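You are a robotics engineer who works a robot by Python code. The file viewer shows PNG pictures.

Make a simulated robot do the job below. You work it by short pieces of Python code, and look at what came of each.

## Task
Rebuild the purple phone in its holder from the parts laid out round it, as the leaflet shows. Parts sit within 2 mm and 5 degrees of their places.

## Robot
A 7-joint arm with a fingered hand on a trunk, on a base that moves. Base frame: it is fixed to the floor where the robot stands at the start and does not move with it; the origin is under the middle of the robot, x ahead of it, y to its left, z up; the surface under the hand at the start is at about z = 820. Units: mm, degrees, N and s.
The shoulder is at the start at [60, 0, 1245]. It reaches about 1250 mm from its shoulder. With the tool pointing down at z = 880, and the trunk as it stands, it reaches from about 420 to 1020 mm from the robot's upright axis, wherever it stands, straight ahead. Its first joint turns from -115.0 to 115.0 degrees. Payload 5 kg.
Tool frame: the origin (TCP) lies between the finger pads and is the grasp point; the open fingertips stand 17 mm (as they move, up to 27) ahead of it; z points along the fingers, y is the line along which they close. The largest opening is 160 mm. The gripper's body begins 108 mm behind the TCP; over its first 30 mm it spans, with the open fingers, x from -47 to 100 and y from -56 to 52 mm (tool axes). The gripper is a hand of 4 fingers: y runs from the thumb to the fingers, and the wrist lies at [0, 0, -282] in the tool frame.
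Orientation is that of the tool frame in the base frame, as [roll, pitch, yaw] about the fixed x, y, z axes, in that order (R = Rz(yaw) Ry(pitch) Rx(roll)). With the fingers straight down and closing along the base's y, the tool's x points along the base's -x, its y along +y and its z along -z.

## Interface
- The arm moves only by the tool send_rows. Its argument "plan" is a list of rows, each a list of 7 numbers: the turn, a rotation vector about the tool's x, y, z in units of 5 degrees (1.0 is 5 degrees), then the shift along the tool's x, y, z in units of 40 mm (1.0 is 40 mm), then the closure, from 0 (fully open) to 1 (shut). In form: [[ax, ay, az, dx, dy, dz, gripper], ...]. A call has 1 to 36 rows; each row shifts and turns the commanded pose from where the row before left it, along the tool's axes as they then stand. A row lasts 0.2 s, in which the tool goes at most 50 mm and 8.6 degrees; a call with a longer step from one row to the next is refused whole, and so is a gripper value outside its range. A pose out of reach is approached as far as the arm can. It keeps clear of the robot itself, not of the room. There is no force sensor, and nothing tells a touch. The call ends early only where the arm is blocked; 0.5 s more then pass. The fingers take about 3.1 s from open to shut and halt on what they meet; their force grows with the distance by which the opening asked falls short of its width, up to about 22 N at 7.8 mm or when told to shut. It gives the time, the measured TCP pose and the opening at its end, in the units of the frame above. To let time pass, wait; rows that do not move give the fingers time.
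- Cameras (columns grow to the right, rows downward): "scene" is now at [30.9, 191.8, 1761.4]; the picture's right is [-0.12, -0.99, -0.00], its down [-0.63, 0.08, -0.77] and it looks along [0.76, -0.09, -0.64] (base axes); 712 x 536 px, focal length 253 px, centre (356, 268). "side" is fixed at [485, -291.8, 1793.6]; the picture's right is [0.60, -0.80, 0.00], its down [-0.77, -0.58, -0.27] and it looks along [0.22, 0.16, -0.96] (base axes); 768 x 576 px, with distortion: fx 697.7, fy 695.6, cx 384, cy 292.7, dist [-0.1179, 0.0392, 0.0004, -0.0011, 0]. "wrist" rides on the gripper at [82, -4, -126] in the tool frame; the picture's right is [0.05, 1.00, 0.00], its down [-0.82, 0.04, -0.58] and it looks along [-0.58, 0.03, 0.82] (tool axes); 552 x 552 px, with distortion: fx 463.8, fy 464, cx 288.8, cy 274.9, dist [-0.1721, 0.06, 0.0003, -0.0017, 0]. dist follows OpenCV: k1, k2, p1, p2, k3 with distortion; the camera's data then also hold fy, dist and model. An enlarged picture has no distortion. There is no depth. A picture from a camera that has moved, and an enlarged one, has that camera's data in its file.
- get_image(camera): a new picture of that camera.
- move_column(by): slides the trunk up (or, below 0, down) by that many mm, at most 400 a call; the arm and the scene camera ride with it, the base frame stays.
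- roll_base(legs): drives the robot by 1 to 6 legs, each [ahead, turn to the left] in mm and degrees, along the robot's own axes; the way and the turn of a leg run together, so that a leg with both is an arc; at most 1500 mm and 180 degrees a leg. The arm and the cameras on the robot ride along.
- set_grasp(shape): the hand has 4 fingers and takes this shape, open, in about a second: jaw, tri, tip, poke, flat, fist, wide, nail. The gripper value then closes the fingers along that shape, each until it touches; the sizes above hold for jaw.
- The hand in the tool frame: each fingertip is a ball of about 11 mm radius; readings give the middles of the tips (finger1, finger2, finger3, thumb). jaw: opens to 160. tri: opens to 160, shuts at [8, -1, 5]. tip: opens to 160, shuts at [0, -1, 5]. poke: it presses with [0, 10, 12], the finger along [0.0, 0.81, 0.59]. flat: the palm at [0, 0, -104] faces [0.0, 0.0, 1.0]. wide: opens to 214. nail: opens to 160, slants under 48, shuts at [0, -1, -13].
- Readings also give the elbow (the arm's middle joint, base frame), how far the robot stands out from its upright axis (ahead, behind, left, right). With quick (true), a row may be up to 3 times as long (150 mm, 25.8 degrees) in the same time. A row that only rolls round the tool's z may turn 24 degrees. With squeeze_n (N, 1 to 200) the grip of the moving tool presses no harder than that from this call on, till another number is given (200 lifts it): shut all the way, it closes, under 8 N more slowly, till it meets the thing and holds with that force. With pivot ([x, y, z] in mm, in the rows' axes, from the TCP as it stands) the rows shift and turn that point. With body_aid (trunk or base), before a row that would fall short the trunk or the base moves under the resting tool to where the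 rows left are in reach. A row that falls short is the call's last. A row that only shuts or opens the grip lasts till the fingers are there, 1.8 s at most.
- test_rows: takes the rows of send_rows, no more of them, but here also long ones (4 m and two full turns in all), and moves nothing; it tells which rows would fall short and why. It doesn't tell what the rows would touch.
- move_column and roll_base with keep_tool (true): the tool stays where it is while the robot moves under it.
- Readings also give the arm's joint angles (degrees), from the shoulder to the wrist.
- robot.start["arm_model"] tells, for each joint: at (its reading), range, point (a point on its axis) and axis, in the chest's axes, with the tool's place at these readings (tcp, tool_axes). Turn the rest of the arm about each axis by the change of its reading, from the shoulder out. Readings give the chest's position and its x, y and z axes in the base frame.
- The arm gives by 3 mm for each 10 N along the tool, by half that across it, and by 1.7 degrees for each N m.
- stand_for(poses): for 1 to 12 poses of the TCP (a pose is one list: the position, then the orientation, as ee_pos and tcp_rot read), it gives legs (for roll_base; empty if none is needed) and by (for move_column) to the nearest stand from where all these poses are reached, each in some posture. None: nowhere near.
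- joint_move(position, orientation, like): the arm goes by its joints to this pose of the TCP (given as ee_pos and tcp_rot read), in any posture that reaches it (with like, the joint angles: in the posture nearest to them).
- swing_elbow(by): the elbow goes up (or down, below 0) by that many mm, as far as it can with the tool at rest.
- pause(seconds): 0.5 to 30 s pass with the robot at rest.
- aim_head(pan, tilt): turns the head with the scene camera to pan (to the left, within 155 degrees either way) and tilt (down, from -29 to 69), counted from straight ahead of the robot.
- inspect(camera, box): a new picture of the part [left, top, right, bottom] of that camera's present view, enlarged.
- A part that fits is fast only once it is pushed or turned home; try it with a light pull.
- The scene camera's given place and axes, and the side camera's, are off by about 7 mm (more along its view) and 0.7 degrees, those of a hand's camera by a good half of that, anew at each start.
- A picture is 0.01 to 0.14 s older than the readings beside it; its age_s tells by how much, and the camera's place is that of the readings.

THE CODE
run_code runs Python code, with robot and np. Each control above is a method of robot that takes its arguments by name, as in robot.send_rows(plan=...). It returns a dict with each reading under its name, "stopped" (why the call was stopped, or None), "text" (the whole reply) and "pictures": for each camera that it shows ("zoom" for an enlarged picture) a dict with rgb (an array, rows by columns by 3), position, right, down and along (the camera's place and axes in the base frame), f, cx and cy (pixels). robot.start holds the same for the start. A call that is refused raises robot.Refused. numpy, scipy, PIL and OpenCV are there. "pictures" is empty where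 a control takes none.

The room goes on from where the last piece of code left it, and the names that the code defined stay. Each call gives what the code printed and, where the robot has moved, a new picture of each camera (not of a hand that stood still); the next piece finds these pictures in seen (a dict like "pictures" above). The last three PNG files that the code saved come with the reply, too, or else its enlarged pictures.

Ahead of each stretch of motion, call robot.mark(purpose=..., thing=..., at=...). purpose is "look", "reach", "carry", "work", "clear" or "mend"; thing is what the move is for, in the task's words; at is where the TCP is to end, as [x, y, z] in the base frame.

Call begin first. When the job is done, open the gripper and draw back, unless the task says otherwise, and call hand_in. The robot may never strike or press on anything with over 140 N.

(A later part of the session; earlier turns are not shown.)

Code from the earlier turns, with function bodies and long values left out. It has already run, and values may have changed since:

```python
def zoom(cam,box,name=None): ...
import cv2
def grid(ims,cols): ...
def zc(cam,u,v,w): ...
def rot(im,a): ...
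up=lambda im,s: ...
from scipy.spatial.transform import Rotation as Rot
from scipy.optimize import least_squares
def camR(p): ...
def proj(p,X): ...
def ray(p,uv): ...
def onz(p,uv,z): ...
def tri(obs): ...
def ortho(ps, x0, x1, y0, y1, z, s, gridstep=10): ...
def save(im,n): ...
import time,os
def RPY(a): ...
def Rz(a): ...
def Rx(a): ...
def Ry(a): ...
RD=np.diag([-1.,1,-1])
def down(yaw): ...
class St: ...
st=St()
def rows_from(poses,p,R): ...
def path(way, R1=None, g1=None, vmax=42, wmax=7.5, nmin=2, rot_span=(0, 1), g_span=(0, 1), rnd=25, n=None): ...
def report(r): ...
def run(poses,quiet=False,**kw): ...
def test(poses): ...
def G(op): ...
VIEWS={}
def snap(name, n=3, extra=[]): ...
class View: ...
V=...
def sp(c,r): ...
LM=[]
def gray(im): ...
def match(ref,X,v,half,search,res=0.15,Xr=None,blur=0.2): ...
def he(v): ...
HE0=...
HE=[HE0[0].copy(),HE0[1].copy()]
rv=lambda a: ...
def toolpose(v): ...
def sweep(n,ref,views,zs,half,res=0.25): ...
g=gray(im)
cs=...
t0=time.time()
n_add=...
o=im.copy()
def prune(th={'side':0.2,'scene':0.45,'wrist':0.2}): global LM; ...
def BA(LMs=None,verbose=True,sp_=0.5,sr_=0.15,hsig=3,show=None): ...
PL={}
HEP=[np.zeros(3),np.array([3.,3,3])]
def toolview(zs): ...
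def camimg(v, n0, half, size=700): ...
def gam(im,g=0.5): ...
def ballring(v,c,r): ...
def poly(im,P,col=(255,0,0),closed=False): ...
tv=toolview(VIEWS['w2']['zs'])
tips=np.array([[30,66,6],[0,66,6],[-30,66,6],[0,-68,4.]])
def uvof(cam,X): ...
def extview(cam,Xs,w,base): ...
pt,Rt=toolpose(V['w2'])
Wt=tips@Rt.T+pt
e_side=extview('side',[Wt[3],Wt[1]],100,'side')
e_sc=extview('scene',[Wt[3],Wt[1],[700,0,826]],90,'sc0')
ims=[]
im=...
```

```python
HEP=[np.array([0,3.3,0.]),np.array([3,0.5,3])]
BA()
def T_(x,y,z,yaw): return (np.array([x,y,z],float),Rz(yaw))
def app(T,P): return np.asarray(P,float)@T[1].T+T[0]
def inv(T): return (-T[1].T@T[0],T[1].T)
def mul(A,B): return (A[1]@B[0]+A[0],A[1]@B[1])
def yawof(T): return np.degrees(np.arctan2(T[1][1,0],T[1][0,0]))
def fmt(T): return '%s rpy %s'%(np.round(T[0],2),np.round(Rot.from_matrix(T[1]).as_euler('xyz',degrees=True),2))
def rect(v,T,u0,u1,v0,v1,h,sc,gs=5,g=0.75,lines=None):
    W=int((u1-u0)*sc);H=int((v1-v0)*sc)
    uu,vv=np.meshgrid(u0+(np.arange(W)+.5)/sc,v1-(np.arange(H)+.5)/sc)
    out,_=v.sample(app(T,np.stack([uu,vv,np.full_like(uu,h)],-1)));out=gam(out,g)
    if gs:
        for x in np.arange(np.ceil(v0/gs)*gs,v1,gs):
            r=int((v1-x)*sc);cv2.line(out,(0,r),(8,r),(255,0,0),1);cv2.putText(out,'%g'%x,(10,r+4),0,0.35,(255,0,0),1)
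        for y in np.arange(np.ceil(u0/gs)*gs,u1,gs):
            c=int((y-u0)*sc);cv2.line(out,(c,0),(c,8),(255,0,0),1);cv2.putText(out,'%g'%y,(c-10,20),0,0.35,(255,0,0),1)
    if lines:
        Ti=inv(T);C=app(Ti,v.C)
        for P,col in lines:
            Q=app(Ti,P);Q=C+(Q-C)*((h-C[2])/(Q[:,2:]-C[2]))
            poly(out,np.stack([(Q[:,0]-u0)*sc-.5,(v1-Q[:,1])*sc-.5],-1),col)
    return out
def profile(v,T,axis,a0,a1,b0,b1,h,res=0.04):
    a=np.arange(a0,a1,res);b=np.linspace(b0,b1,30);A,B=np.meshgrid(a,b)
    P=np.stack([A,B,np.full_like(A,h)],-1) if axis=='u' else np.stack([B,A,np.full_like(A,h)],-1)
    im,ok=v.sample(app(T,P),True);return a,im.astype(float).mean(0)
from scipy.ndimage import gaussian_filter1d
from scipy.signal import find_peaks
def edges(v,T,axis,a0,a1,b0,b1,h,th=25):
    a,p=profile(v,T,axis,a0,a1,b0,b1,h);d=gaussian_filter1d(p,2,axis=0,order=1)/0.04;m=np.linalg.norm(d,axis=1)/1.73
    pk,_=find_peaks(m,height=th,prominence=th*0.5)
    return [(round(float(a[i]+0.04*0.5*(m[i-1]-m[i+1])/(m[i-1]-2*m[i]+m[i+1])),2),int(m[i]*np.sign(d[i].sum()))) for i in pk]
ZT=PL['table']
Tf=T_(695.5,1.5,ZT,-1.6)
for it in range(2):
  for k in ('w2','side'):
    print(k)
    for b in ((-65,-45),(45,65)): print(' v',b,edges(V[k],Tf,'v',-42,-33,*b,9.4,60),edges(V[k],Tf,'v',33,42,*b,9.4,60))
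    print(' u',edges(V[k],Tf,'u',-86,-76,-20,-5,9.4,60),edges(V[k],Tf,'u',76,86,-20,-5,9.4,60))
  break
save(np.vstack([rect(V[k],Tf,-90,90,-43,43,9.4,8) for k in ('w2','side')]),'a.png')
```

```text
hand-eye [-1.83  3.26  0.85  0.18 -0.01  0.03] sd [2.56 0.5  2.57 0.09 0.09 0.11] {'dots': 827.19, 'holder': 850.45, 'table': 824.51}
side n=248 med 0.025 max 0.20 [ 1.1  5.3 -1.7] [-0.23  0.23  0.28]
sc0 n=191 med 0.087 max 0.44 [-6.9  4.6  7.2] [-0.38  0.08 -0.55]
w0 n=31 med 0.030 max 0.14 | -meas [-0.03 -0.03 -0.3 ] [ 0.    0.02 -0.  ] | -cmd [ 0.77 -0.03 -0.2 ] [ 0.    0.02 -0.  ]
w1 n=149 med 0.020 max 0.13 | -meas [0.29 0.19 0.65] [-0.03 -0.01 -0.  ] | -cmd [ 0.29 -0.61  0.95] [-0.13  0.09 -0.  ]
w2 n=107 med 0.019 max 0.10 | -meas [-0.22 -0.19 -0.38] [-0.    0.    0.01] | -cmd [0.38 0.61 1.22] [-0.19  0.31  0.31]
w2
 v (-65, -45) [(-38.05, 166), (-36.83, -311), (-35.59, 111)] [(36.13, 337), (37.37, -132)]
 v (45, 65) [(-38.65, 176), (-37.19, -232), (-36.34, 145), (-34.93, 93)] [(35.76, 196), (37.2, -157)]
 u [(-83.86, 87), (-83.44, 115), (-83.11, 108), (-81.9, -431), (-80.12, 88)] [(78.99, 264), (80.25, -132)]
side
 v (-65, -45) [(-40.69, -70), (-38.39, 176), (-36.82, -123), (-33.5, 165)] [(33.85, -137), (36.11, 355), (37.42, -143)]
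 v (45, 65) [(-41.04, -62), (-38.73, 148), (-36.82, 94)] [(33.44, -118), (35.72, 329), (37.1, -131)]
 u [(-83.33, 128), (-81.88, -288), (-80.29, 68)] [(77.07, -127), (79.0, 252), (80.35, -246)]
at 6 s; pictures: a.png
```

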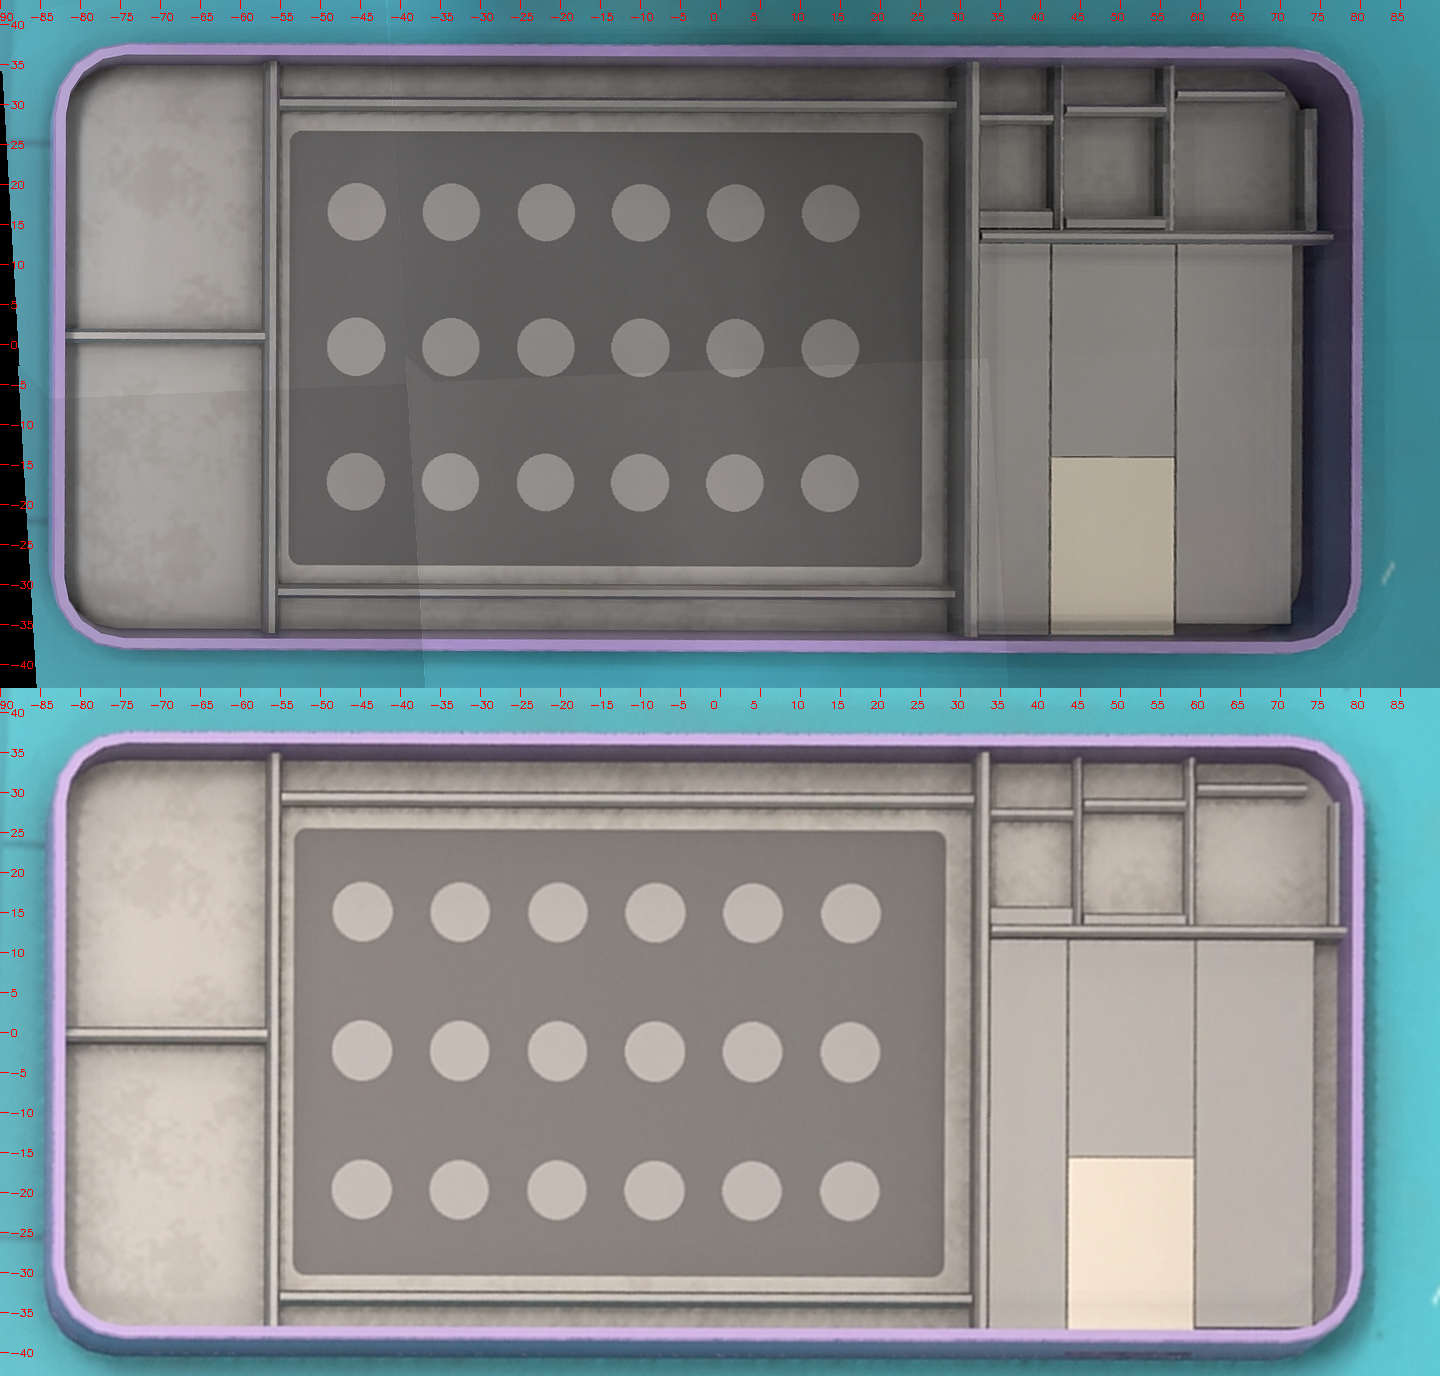

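```python
Tf=mul(Tf,T_(-1.45,-0.54,0,-0.19));print(fmt(Tf))
for k in ('w2','side','sc0'): print(k,np.round(app(inv(Tf),V[k].C),1))
save(np.hstack([rect(V[k],Tf,28,84,-40,40,7,14,g=0.6) for k in ('w2','side')]),'a.png')
Th=T_(643.5,-185,PL['holder'],-93.8)
for k in ('w1','side'):
    print(k,np.round(app(inv(Th),V[k].C),1))
    for b in ((-82,-70),(70,82)): print(' v',b,edges(V[k],Th,'v',-48,-33,*b,4.7,60),edges(V[k],Th,'v',33,48,*b,4.7,60))
    for b in ((-34,-22),(22,34)): print(' u',b,edges(V[k],Th,'u',-92,-76,*b,4.7,60),edges(V[k],Th,'u',76,92,*b,4.7,60))
save(np.vstack([rect(V[k],Th,-95,95,-48,48,4.7,7) for k in ('w1','side')]),'b.png')
```

```text
[694.04   1.   824.51] rpy [ 0.    0.   -1.79]
w2 [-94.1  -2.1 192. ]
side [-198.8 -293.9  967.4]
sc0 [-675.8  174.4  944.1]
w1 [  45.7 -111.4  260.4]
 v (-82, -70) [(-44.71, -96), (-43.9, 382), (-42.83, 239), (-42.21, 90), (-38.71, -198), (-38.33, -362)] [(36.28, 96), (38.55, 351), (38.95, -65), (39.34, 65), (43.05, -423), (44.28, 197)]
 v (70, 82) [(-43.88, 423), (-42.82, 240), (-42.19, 66), (-38.7, -216), (-38.31, -391)] [(38.56, 314), (39.35, 91), (43.08, -418), (44.28, 106)]
 u (-34, -22) [(-88.12, -160), (-87.78, 123), (-85.92, 502), (-82.14, -192), (-81.73, 79), (-81.39, -467)] [(82.84, 100), (83.41, 436), (83.71, -85), (83.99, 147), (87.48, -98), (87.97, -530), (91.3, -154)]
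 u (22, 34) [(-88.13, -202), (-85.94, 507), (-82.15, -159), (-81.77, 92), (-81.4, -457), (-79.46, -60)] [(82.84, 89), (83.4, 373), (83.69, -61), (83.97, 124), (87.93, -417), (88.27, 77), (91.28, -84)]
side [ 111.7 -150.3  941.5]
 v (-82, -70) [(-46.56, -124), (-43.79, -125), (-43.24, 373), (-42.75, 171), (-38.23, -310)] [(37.82, 71), (38.56, 368), (43.12, -396)]
 v (70, 82) [(-46.58, -123), (-43.82, -106), (-43.27, 363), (-42.77, 183), (-38.26, -296)] [(37.86, 79), (38.62, 377), (43.17, -416)]
 u (-34, -22) [(-89.78, -232), (-89.24, 268), (-86.0, 336), (-82.02, -106), (-81.42, -434), (-80.63, 79)] [(83.39, 338), (87.45, -91), (87.98, -416)]
 u (22, 34) [(-89.79, -213), (-89.24, 214), (-86.0, 376), (-82.03, -109), (-81.42, -434), (-80.62, 60)] [(83.39, 368), (87.44, -86), (87.98, -424)]
at 6 s; pictures: a.png, b.png
```

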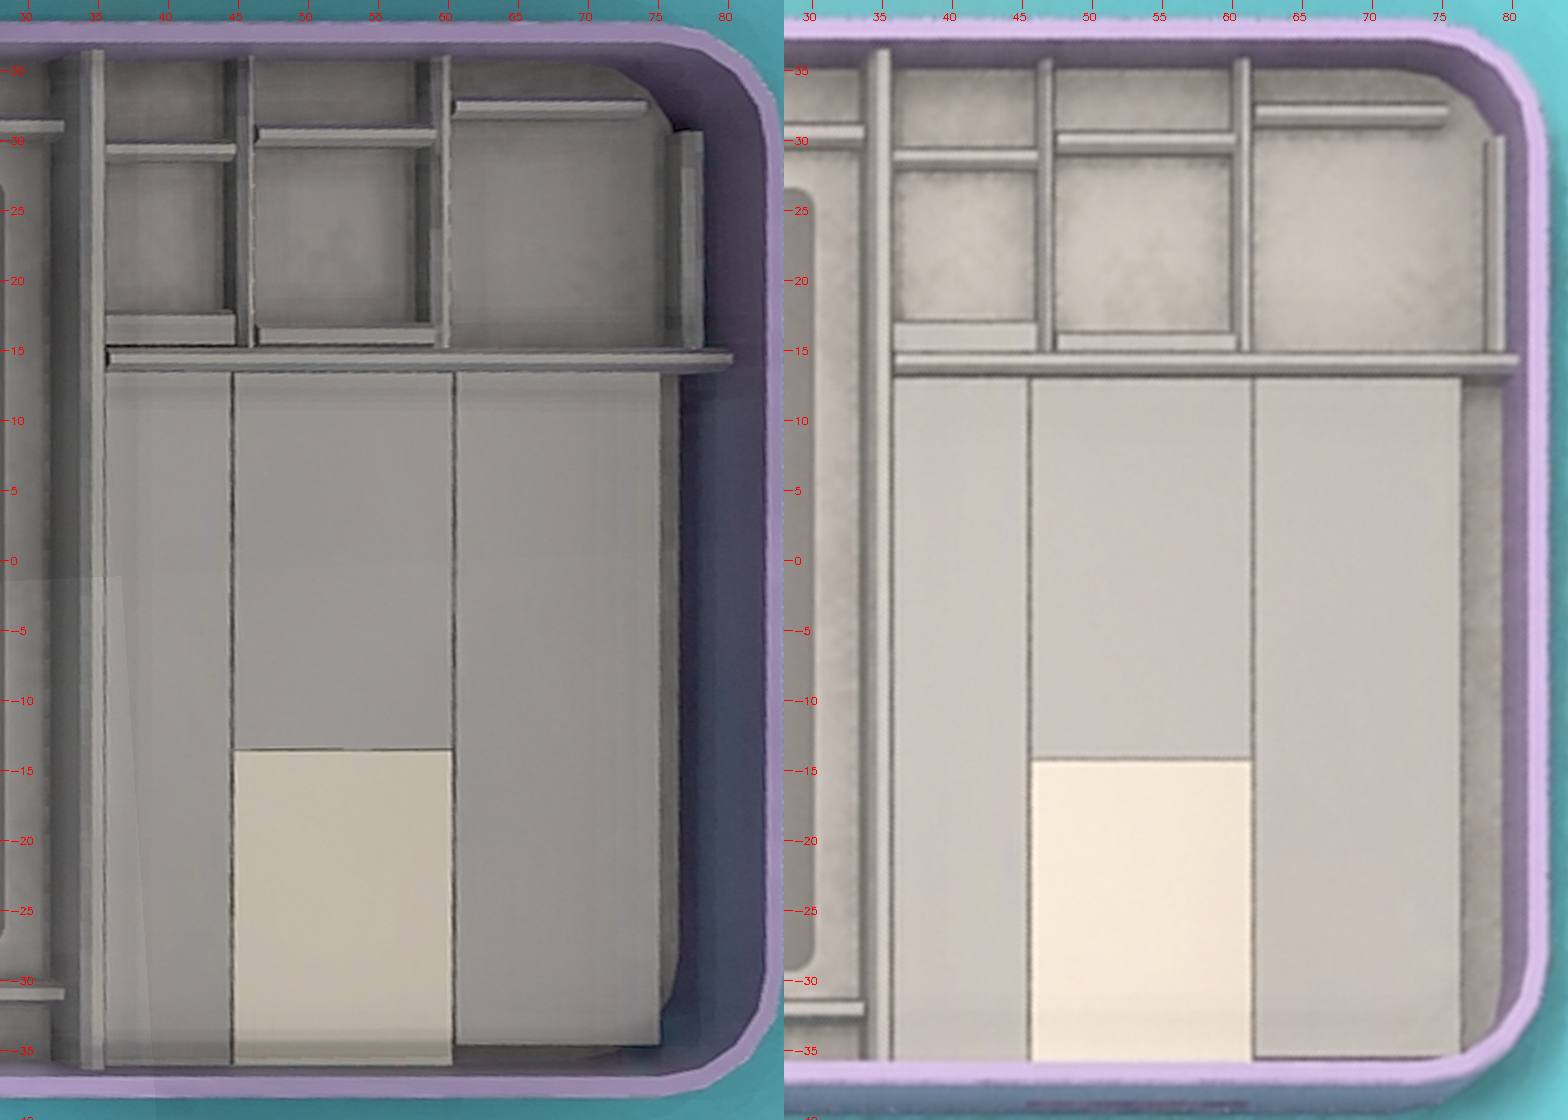

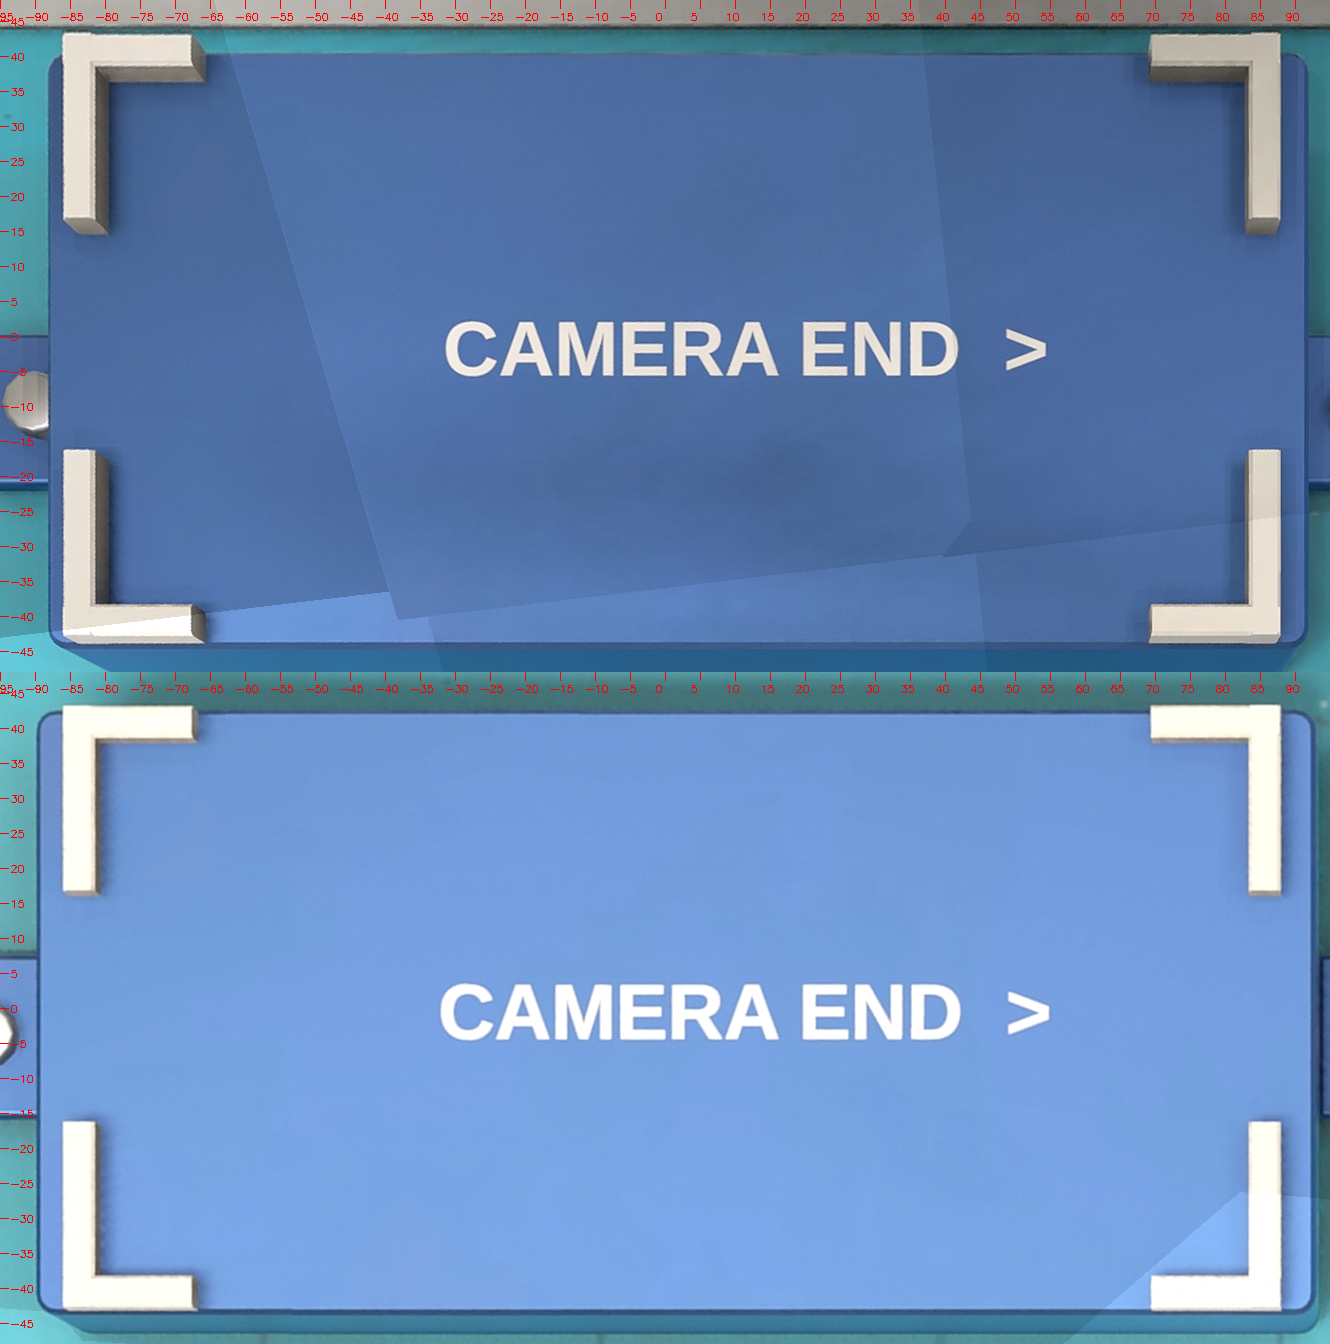

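```python
Th=mul(Th,T_(1.0,0.14,0,0));print('holder',fmt(Th))
I_=(np.zeros(3),np.eye(3))
regions={'frame':(610,779,-41,43),'batt':(803,868,-152,-58),'board':(797,852,-228,-176),'shield':(794,848,-289,-241),'flex':(820,848,-420,-302),'back':(632,812,-425,-330),'cam1':(760,785,-114,-91),'cam2':(766,788,-321,-301),'motor':(727,740,-166,-152),'sim':(720,749,-207,-187),'sub':(730,762,-252,-221),'spk':(716,757,-301,-273)}
def regroup():
    for L in LM:
        if 'grp' in L: continue
        X=L['X'];L['grp']='static'
        for k,(a,b,c,d) in regions.items():
            if a<X[0]<b and c<X[1]<d and X[2]>ZT+(0.8 if k=='frame' else 2.5): L['grp']=k
regroup();print({k:sum(L['grp']==k for L in LM) for k in list(regions)+['static']})
MOVED=set()
def mpatch(v,M,X,half,res):
    n=int(round(2*half/res))|1;o=(np.arange(n)-(n-1)/2)*res
    yy,xx=np.meshgrid(X[1]-o,X[0]-o)
    return v.sample(app(M,np.stack([xx,yy,np.full_like(xx,X[2])],-1)),True)
def bp(im,res,blur=0.22): g=gray(im);return cv2.GaussianBlur(g,(0,0),blur/res)-cv2.GaussianBlur(g,(0,0),1.5/res)
def mmatch(L,v,M,search,res=0.15,thr=0.85):
    X=L['X'];half=min(L['h'],5);Xw=app(M,X);q=(Xw-v.C)@v.R
    if q[2]<20 or np.abs(q[:2]/q[2]).max()>0.75: return None
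    b,ok=mpatch(v,M,X,half+search,res)
    if ok.mean()<0.7: return None
    B=bp(b,res);best=None
    for k in [k for k in L['obs'] if V[k].kind!='scene' and k!=v.name][:3]:
        key=(k,res,half)
        a,ok=V[k].patch(V[k].onz(L['obs'][k],X[2]),half,res)
        if not ok.all(): continue
        c=cv2.matchTemplate(B,bp(a,res),cv2.TM_CCOEFF_NORMED);i,j=np.unravel_index(c.argmax(),c.shape)
        if not(0<i<c.shape[0]-1 and 0<j<c.shape[1]-1) or c[i,j]<thr: continue
        if best is None or c[i,j]>best[1]:
            di=0.5*(c[i-1,j]-c[i+1,j])/(c[i-1,j]-2*c[i,j]+c[i+1,j]);dj=0.5*(c[i,j-1]-c[i,j+1])/(c[i,j-1]-2*c[i,j]+c[i,j+1])
            off=np.array([-(i+di-(c.shape[0]-1)/2)*res,-(j+dj-(c.shape[1]-1)/2)*res,0])
            best=(v.nrm(app(M,X+off)),float(c[i,j]))
    return best
def pnp(v,M,Xs,Ns,prior=(3,1.5),c0=None,M0=None):
    # refine the motion M (world <- landmarks) so that they fit view v
    Xs=np.array(Xs);Ns=np.array(Ns);M0=M if M0 is None else M0;c=app(M0,Xs).mean(0) if c0 is None else c0
    def mk(x): R=rv(x[3:]);return mul((c+x[:3]-R@c,R),M0)
    D=np.linalg.norm(app(M0,Xs)-v.C,axis=1)[:,None];pr=np.r_[np.ones(3)*prior[0],np.ones(3)*prior[1]]
    def f(x,s):
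        e=(v.nrm(app(mk(x),Xs))-Ns)*D/0.05;q=(e**2).sum(1,keepdims=True)/s**2+1e-12
        return np.r_[(e*np.sqrt(np.log1p(q)/q)).ravel(),x/pr]
    x=np.zeros(6)
    for s in (20,6,2): so=least_squares(f,x,args=(s,));x=so.x
    e=np.linalg.norm((v.nrm(app(mk(x),Xs))-Ns)*D,axis=1)
    return mk(x),e,np.sqrt(np.diag(np.linalg.inv(so.jac.T@so.jac)))
def track(v,Ls,M,searches=(3,0.8),prior=(3,1.5),thr=0.85,c0=None):
    M0=M
    for s in searches:
        ms=[(L,mmatch(L,v,M,s,0.2 if s>1.5 else 0.12,thr)) for L in Ls];ms=[(L,m) for L,m in ms if m]
        if len(ms)<2: print('too few',len(ms));return M,[],None
        M,e,sd=pnp(v,M,[L['X'] for L,m in ms],[m[0] for L,m in ms],prior,c0,M0)
    good=[(L,m[0]) for (L,m),ee in zip(ms,e) if ee<0.15]
    print('  n=%d good=%d med=%.3f sd'%(len(ms),len(good),np.median(e)),np.round(sd,2))
    return M,good,sd
def newview(name,n=4):
    info=snap(name,n);v=View(name,info['zs'],'wrist',info)
    p,R=info['meas'];v.C=p+R@HE[0];v.R=R@HE[1];V[name]=v;return v
def locate(v,groups=None,add=True,searches=(2.5,0.7)):
    Ls=[L for L in LM if (L['grp'] not in MOVED if groups is None else L['grp'] in groups)]
    M,good,sd=track(v,Ls,I_,searches,prior=(0.8,0.25),c0=toolpose(v)[0])
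    Mi=inv(M);v.C=app(Mi,v.C);v.R=Mi[1]@v.R
    if add:
        for L,n in good: L['obs'][v.name]=n
    pt,Rt=toolpose(v);s='  %s tool %s'%(v.name,np.round(pt,2))
    for w in ('meas','cmd'): s+=' | -%s %s %s'%(w,np.round(pt-v.info[w][0],2),np.round(Rot.from_matrix(Rt@v.info[w][1].T).as_rotvec(degrees=True),2))
    print(s);return good
def goal(v,pt,Rt):
    # command that should bring the true tool to (pt,Rt), given the offset seen in view v
    p,R=toolpose(v);pc,Rc=v.info['cmd'];return np.array(pt)-(p-pc),(R@Rc.T).T@Rt
Rg=Rz(-1.79)@Rx(1.15)@RD
pc,Rc=goal(V['w2'],[694.3,2.1,844.5],Rg)
robot.mark(purpose='reach',thing='phone frame',at=[694,2,842])
r=run(path([pc+[0,0,20],pc],Rc,G(82),vmax=14,g_span=(0,0.3),rot_span=(0,0.7)))
v=newview('w3');g=locate(v)
```

```text
holder [ 643.57 -186.01  850.45] rpy [  0.    0.  -93.8]
{'frame': 57, 'batt': 10, 'board': 19, 'shield': 6, 'flex': 11, 'back': 18, 'cam1': 2, 'cam2': 1, 'motor': 1, 'sim': 9, 'sub': 0, 'spk': 6, 'static': 117}
t 7.5 stop None pos [694.8   1.8 844.7] d [0.88 0.31 1.42] drot [ 0.15 -0.01 -0.2 ] open 77.7 
 tips [[30.2, 49.4, 6.3], [0.0, 48.7, 6.0], [-29.9, 49.1, 6.4], [0.5, -51.1, 3.6]] J [11.8, 51.1, 14.4, 106.7, -24.1, 24.6, -68.3]
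  n=81 good=69 med=0.023 sd [0.01 0.01 0.02 0.02 0.01 0.01]
  w3 tool [693.79   2.33 844.51] | -meas [-1.01  0.53 -0.19] [-0.22  0.1   0.07] | -cmd [-0.13  0.85  1.23] [-0.08  0.09 -0.13]
at 7 s; pictures: scene, wrist, side, 158_zoom.png, 159_zoom.png, 160_zoom.png
```

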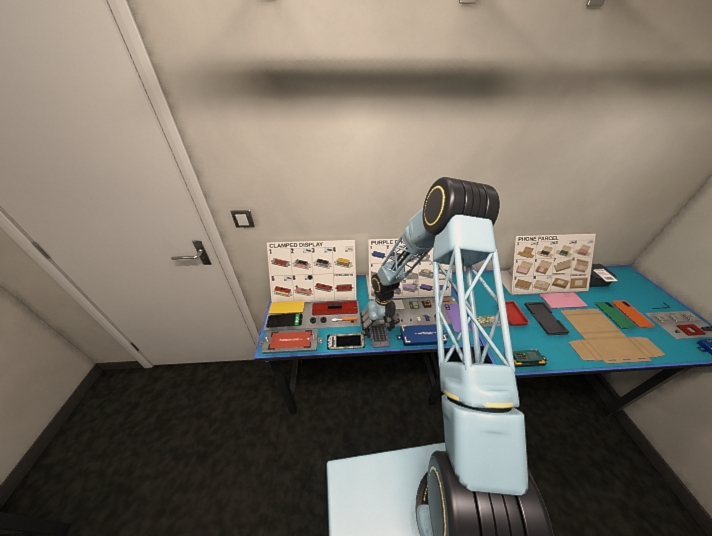

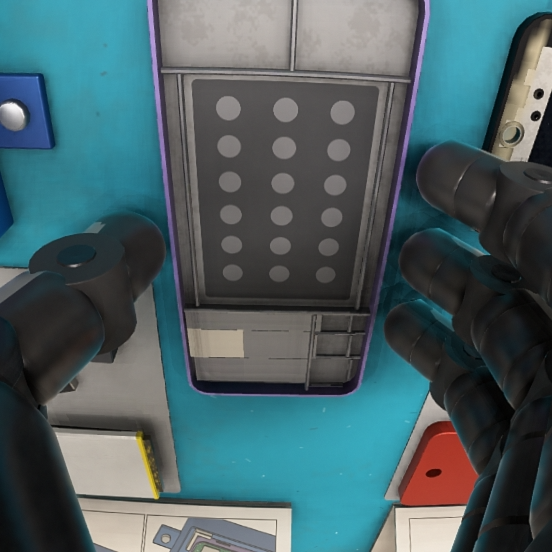

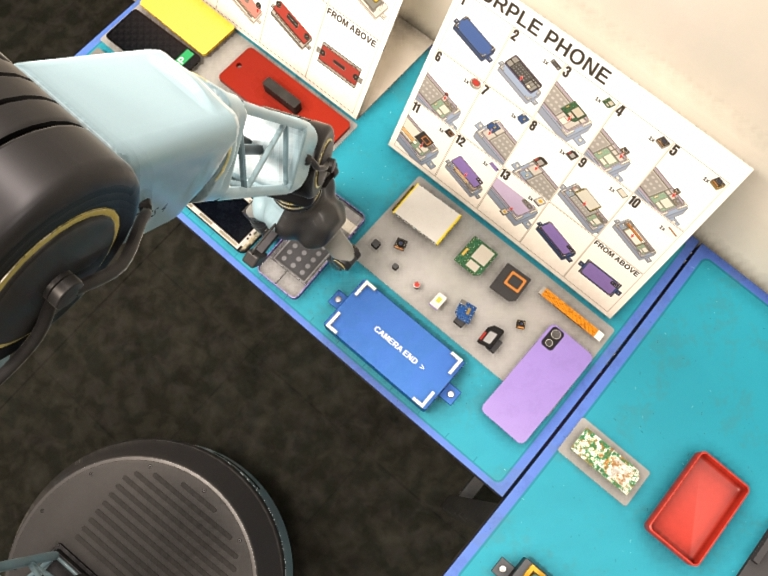

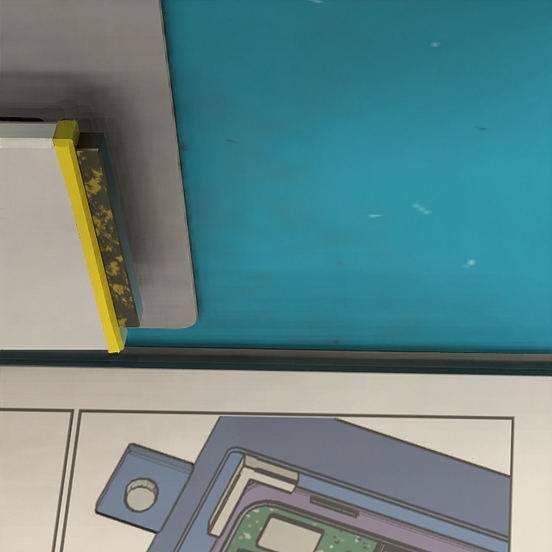

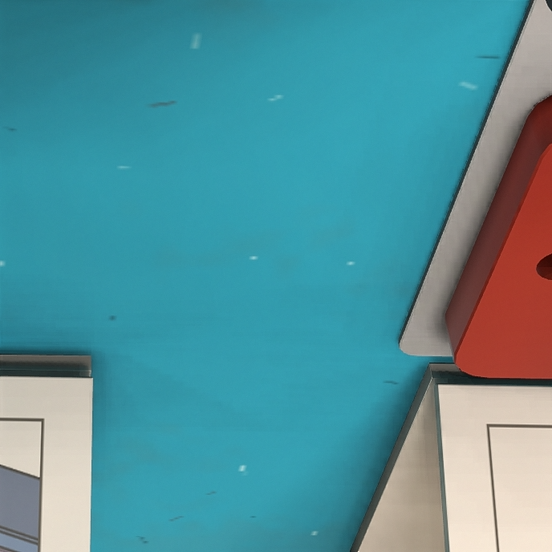

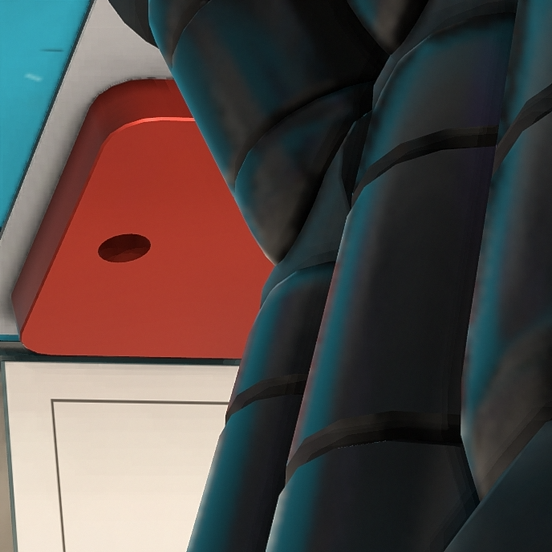

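```python
def tiny(): save(np.zeros((8,8,3),np.uint8),'t.png')
r=run(path([st.p+[0,0,-3.5]],n=2))
v=newview('w4');g=locate(v)
def tipsview(name,cs,h=0.25,size=600,balls=None):
    tv=toolview(V[name].zs);ims=[]
    for c in cs:
        im,f=camimg(tv,tv.nrm(np.array(c,float)),h,size);im=gam(im)
        for t_ in (V[name].info['tips'] if balls is None else balls): poly(im,f(ballring(tv,np.array(t_,float),11)))
        ims.append(im)
    return np.hstack(ims)
save(tipsview('w4',[[0,-48,4],[0,46,6]]),'a.png')
```

```text
t 8.2 stop None pos [693.6   2.  842.3] d [-0.32  0.51  2.52] drot [ 0.15 -0.01 -0.1 ] open 81.4 
 tips [[29.5, 51.1, 6.3], [0.4, 50.9, 6.3], [-29.5, 50.8, 5.8], [0.3, -52.9, 4.8]] J [11.7, 51.4, 14.3, 106.6, -24.2, 24.4, -68.2]
  n=77 good=68 med=0.024 sd [0.01 0.01 0.02 0.02 0.01 0.01]
  w4 tool [693.9    2.39 841.76] | -meas [ 0.3   0.39 -0.54] [-0.24  0.09 -0.01] | -cmd [-0.02  0.91  1.98] [-0.1   0.08 -0.12]
at 8 s; pictures: scene, wrist, side, a.png
```

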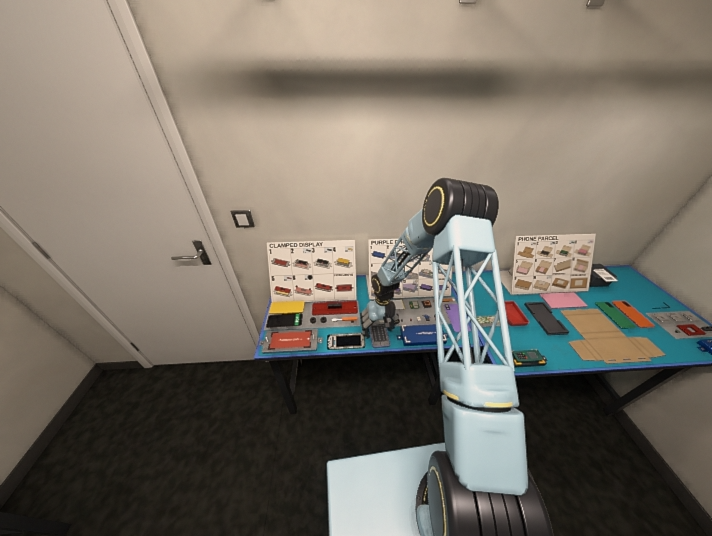

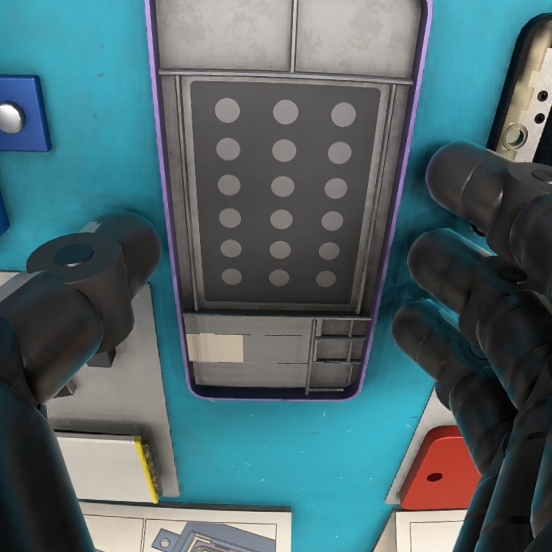

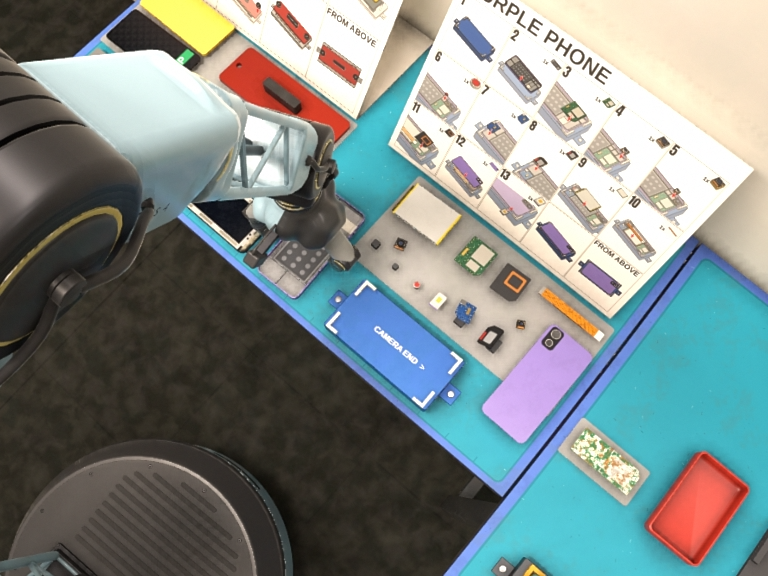

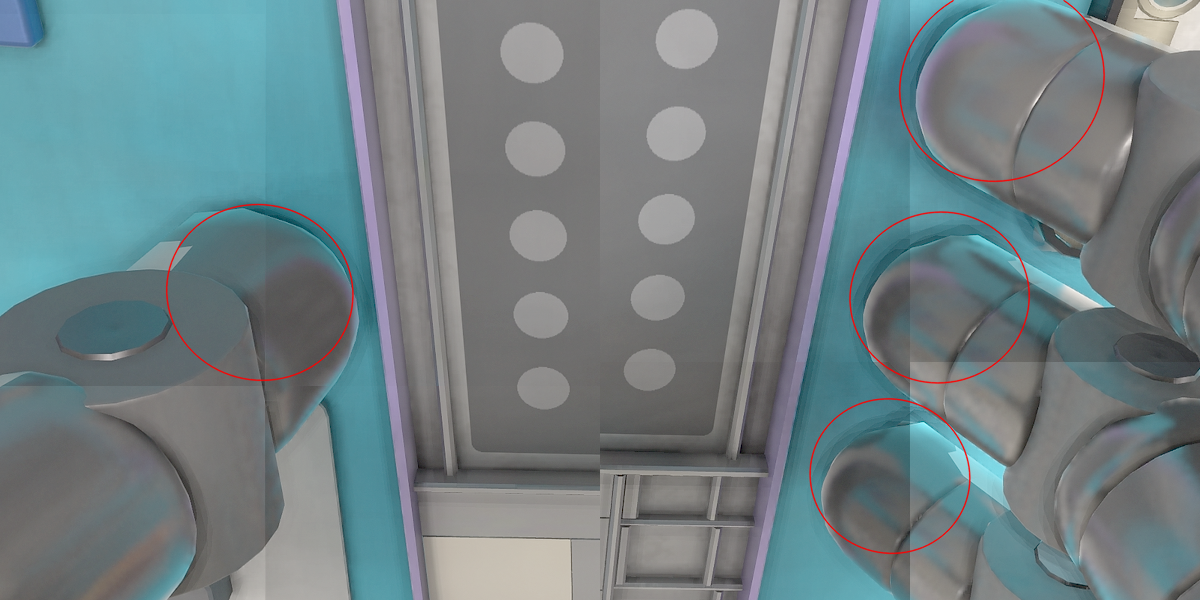

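```python
def grip(g,n=1,**kw): return run([(st.p.copy(),st.R.copy(),g)]*n,**kw)
r=run([(st.p+[0,0,0.8],st.R,st.g),(st.p+[0,0,0.8],st.R,1.0)],squeeze_n=10)
MOVED.add('frame')
v=newview('w5');g=locate(v)
FL=[L for L in LM if L['grp']=='frame']
Mf,good,sd=track(v,FL,I_,c0=Tf[0]);print('frame',fmt(mul(Mf,Tf)))
print('in hand',fmt(mul(inv(toolpose(v)),mul(Mf,Tf))))
save(tipsview('w5',[[0,-48,4],[0,46,6]]),'a.png')
```

```text
t 9.9 stop None pos [694.6   1.  843.4] d [ 0.68 -0.49  2.82] drot [ 0.04 -0.1  -0.1 ] open 63.9 
 tips [[30.9, 41.9, 6.1], [-1.1, 42.4, 6.2], [-30.0, 42.4, 5.1], [-0.5, -43.4, 4.6]] J [11.7, 51.3, 14.4, 106.7, -24.2, 24.5, -68.2]
  n=23 good=18 med=0.040 sd [0.02 0.03 0.03 0.03 0.01 0.01]
  w5 tool [693.97   2.2  842.95] | -meas [-0.63  1.2  -0.45] [-0.12  0.13 -0.01] | -cmd [0.05 0.71 2.37] [-0.08  0.02 -0.11]
  n=53 good=50 med=0.024 sd [0.02 0.01 0.04 0.06 0.04 0.01]
frame [694.15   2.37 824.39] rpy [ 0.02 -0.08 -1.84]
in hand [-0.08 -0.24 18.56] rpy [178.75  -0.21 179.64]
at 10 s; pictures: scene, wrist, side, a.png
```

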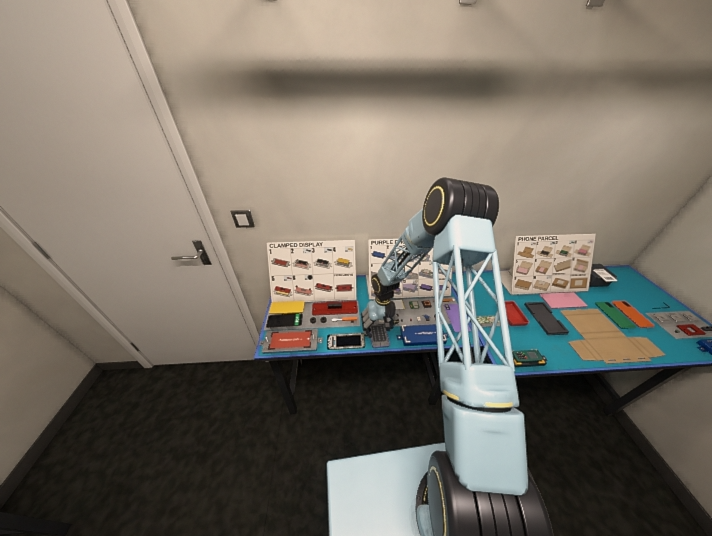

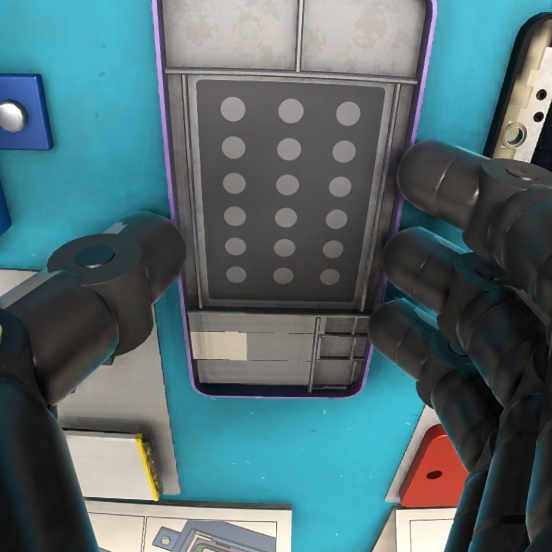

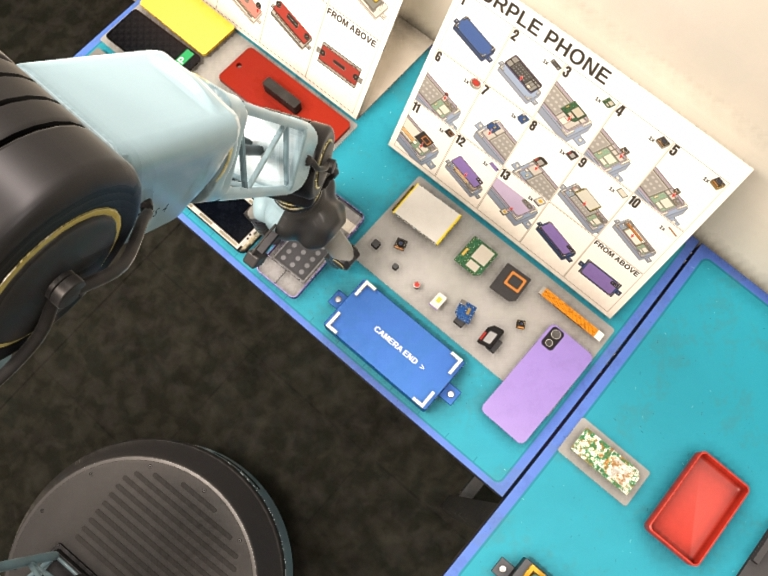

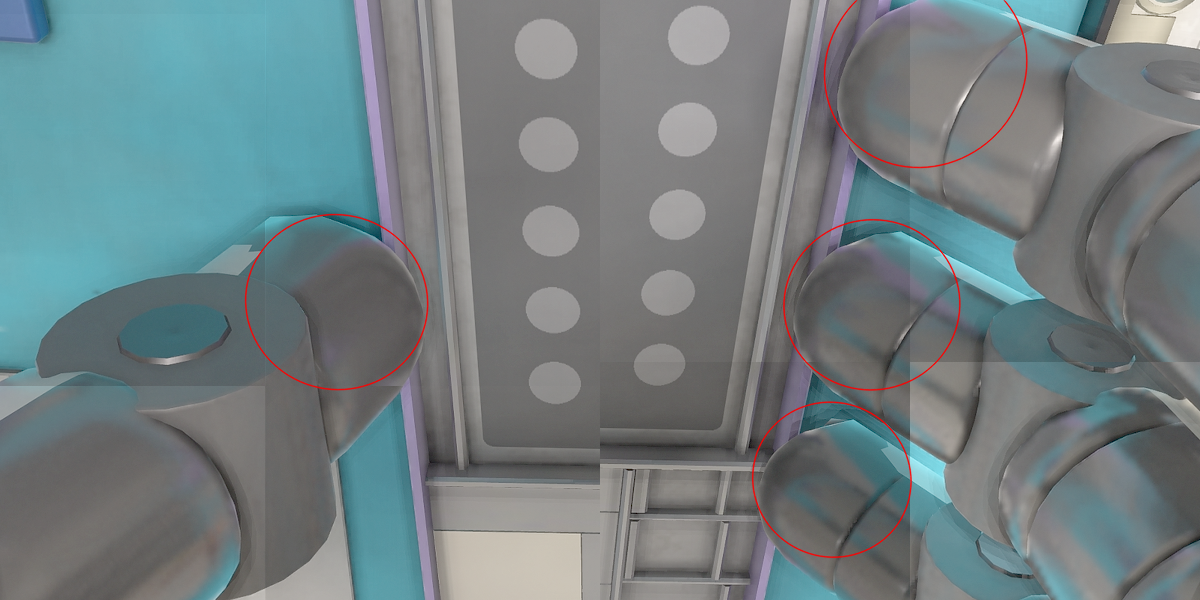

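```python
pt,Rt=toolpose(V['w5']);Wt=np.array([[30,42.3,6],[0,42.3,6],[-30,42.3,6],[0,-43.5,4.3]])@Rt.T+pt
e_side5=extview('side',[Wt[3],Wt[1]],100,'side');e_sc5=extview('scene',[Wt[3],Wt[1],[700,0,826]],60,'sc0')
ims=[]
for v,c,h in ((e_sc5,Wt[0],0.025),(e_sc5,Wt[3],0.025),(V['w5'],Wt[0],0.16),(V['w5'],Wt[3],0.14)):
    im,f=camimg(v,v.nrm(c),h,700);im=gam(im,0.55)
    for t_ in Wt: poly(im,f(ballring(v,t_,11)))
    ims.append(im)
save(grid(ims,2),'a.png')
```

```text
at 10 s; pictures: a.png
```

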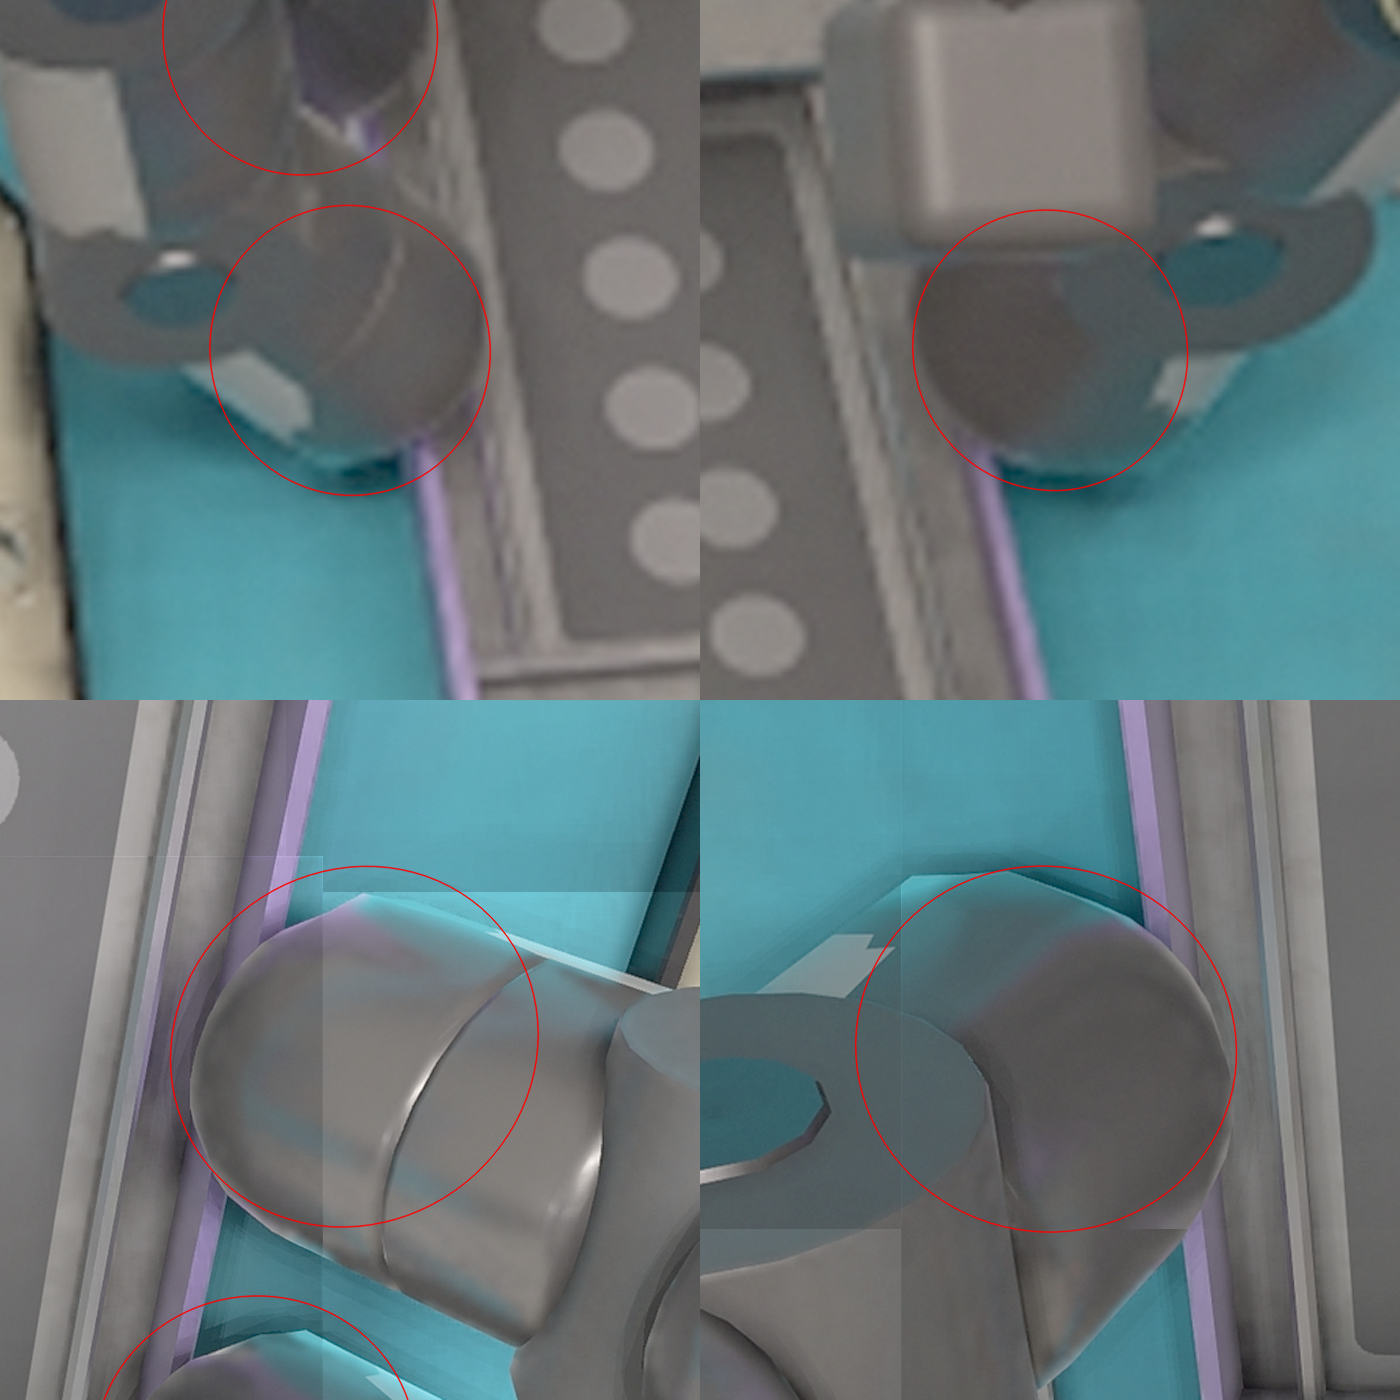

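```python
robot.mark(purpose='mend',thing='phone frame',at=[694,2,837])
p0=st.p.copy()
r=run([(p0,st.R,G(84)),(p0+[0,0.2,-2.5],st.R,G(84)),(p0+[0,0.2,-5.2],st.R,G(84))])
v=newview('w6');g=locate(v)
Mf,good,sd=track(v,FL,Mf,c0=Tf[0]);print('frame',fmt(mul(Mf,Tf)))
save(tipsview('w6',[[0,-48,4],[0,46,6]]),'a.png')
```

```text
t 11.5 stop None pos [694.8   1.2 838.5] d [ 0.88 -0.49  3.12] drot [-0.16 -0.09 -0.3 ] open 83.4 
 tips [[30.3, 53.1, 5.8], [0.3, 51.6, 6.5], [-30.1, 51.1, 5.9], [0.2, -55.2, 4.4]] J [11.4, 51.7, 14.0, 106.4, -24.3, 24.3, -68.0]
  n=24 good=19 med=0.049 sd [0.02 0.02 0.03 0.02 0.01 0.01]
  w6 tool [694.16   2.16 838.39] | -meas [-0.64  0.96 -0.11] [-0.01  0.18  0.19] | -cmd [0.24 0.47 3.01] [-0.17  0.09 -0.12]
  n=55 good=50 med=0.026 sd [0.02 0.01 0.04 0.06 0.04 0.01]
frame [694.15   2.32 824.4 ] rpy [ 0.14 -0.09 -1.82]
at 12 s; pictures: scene, wrist, side, a.png
```

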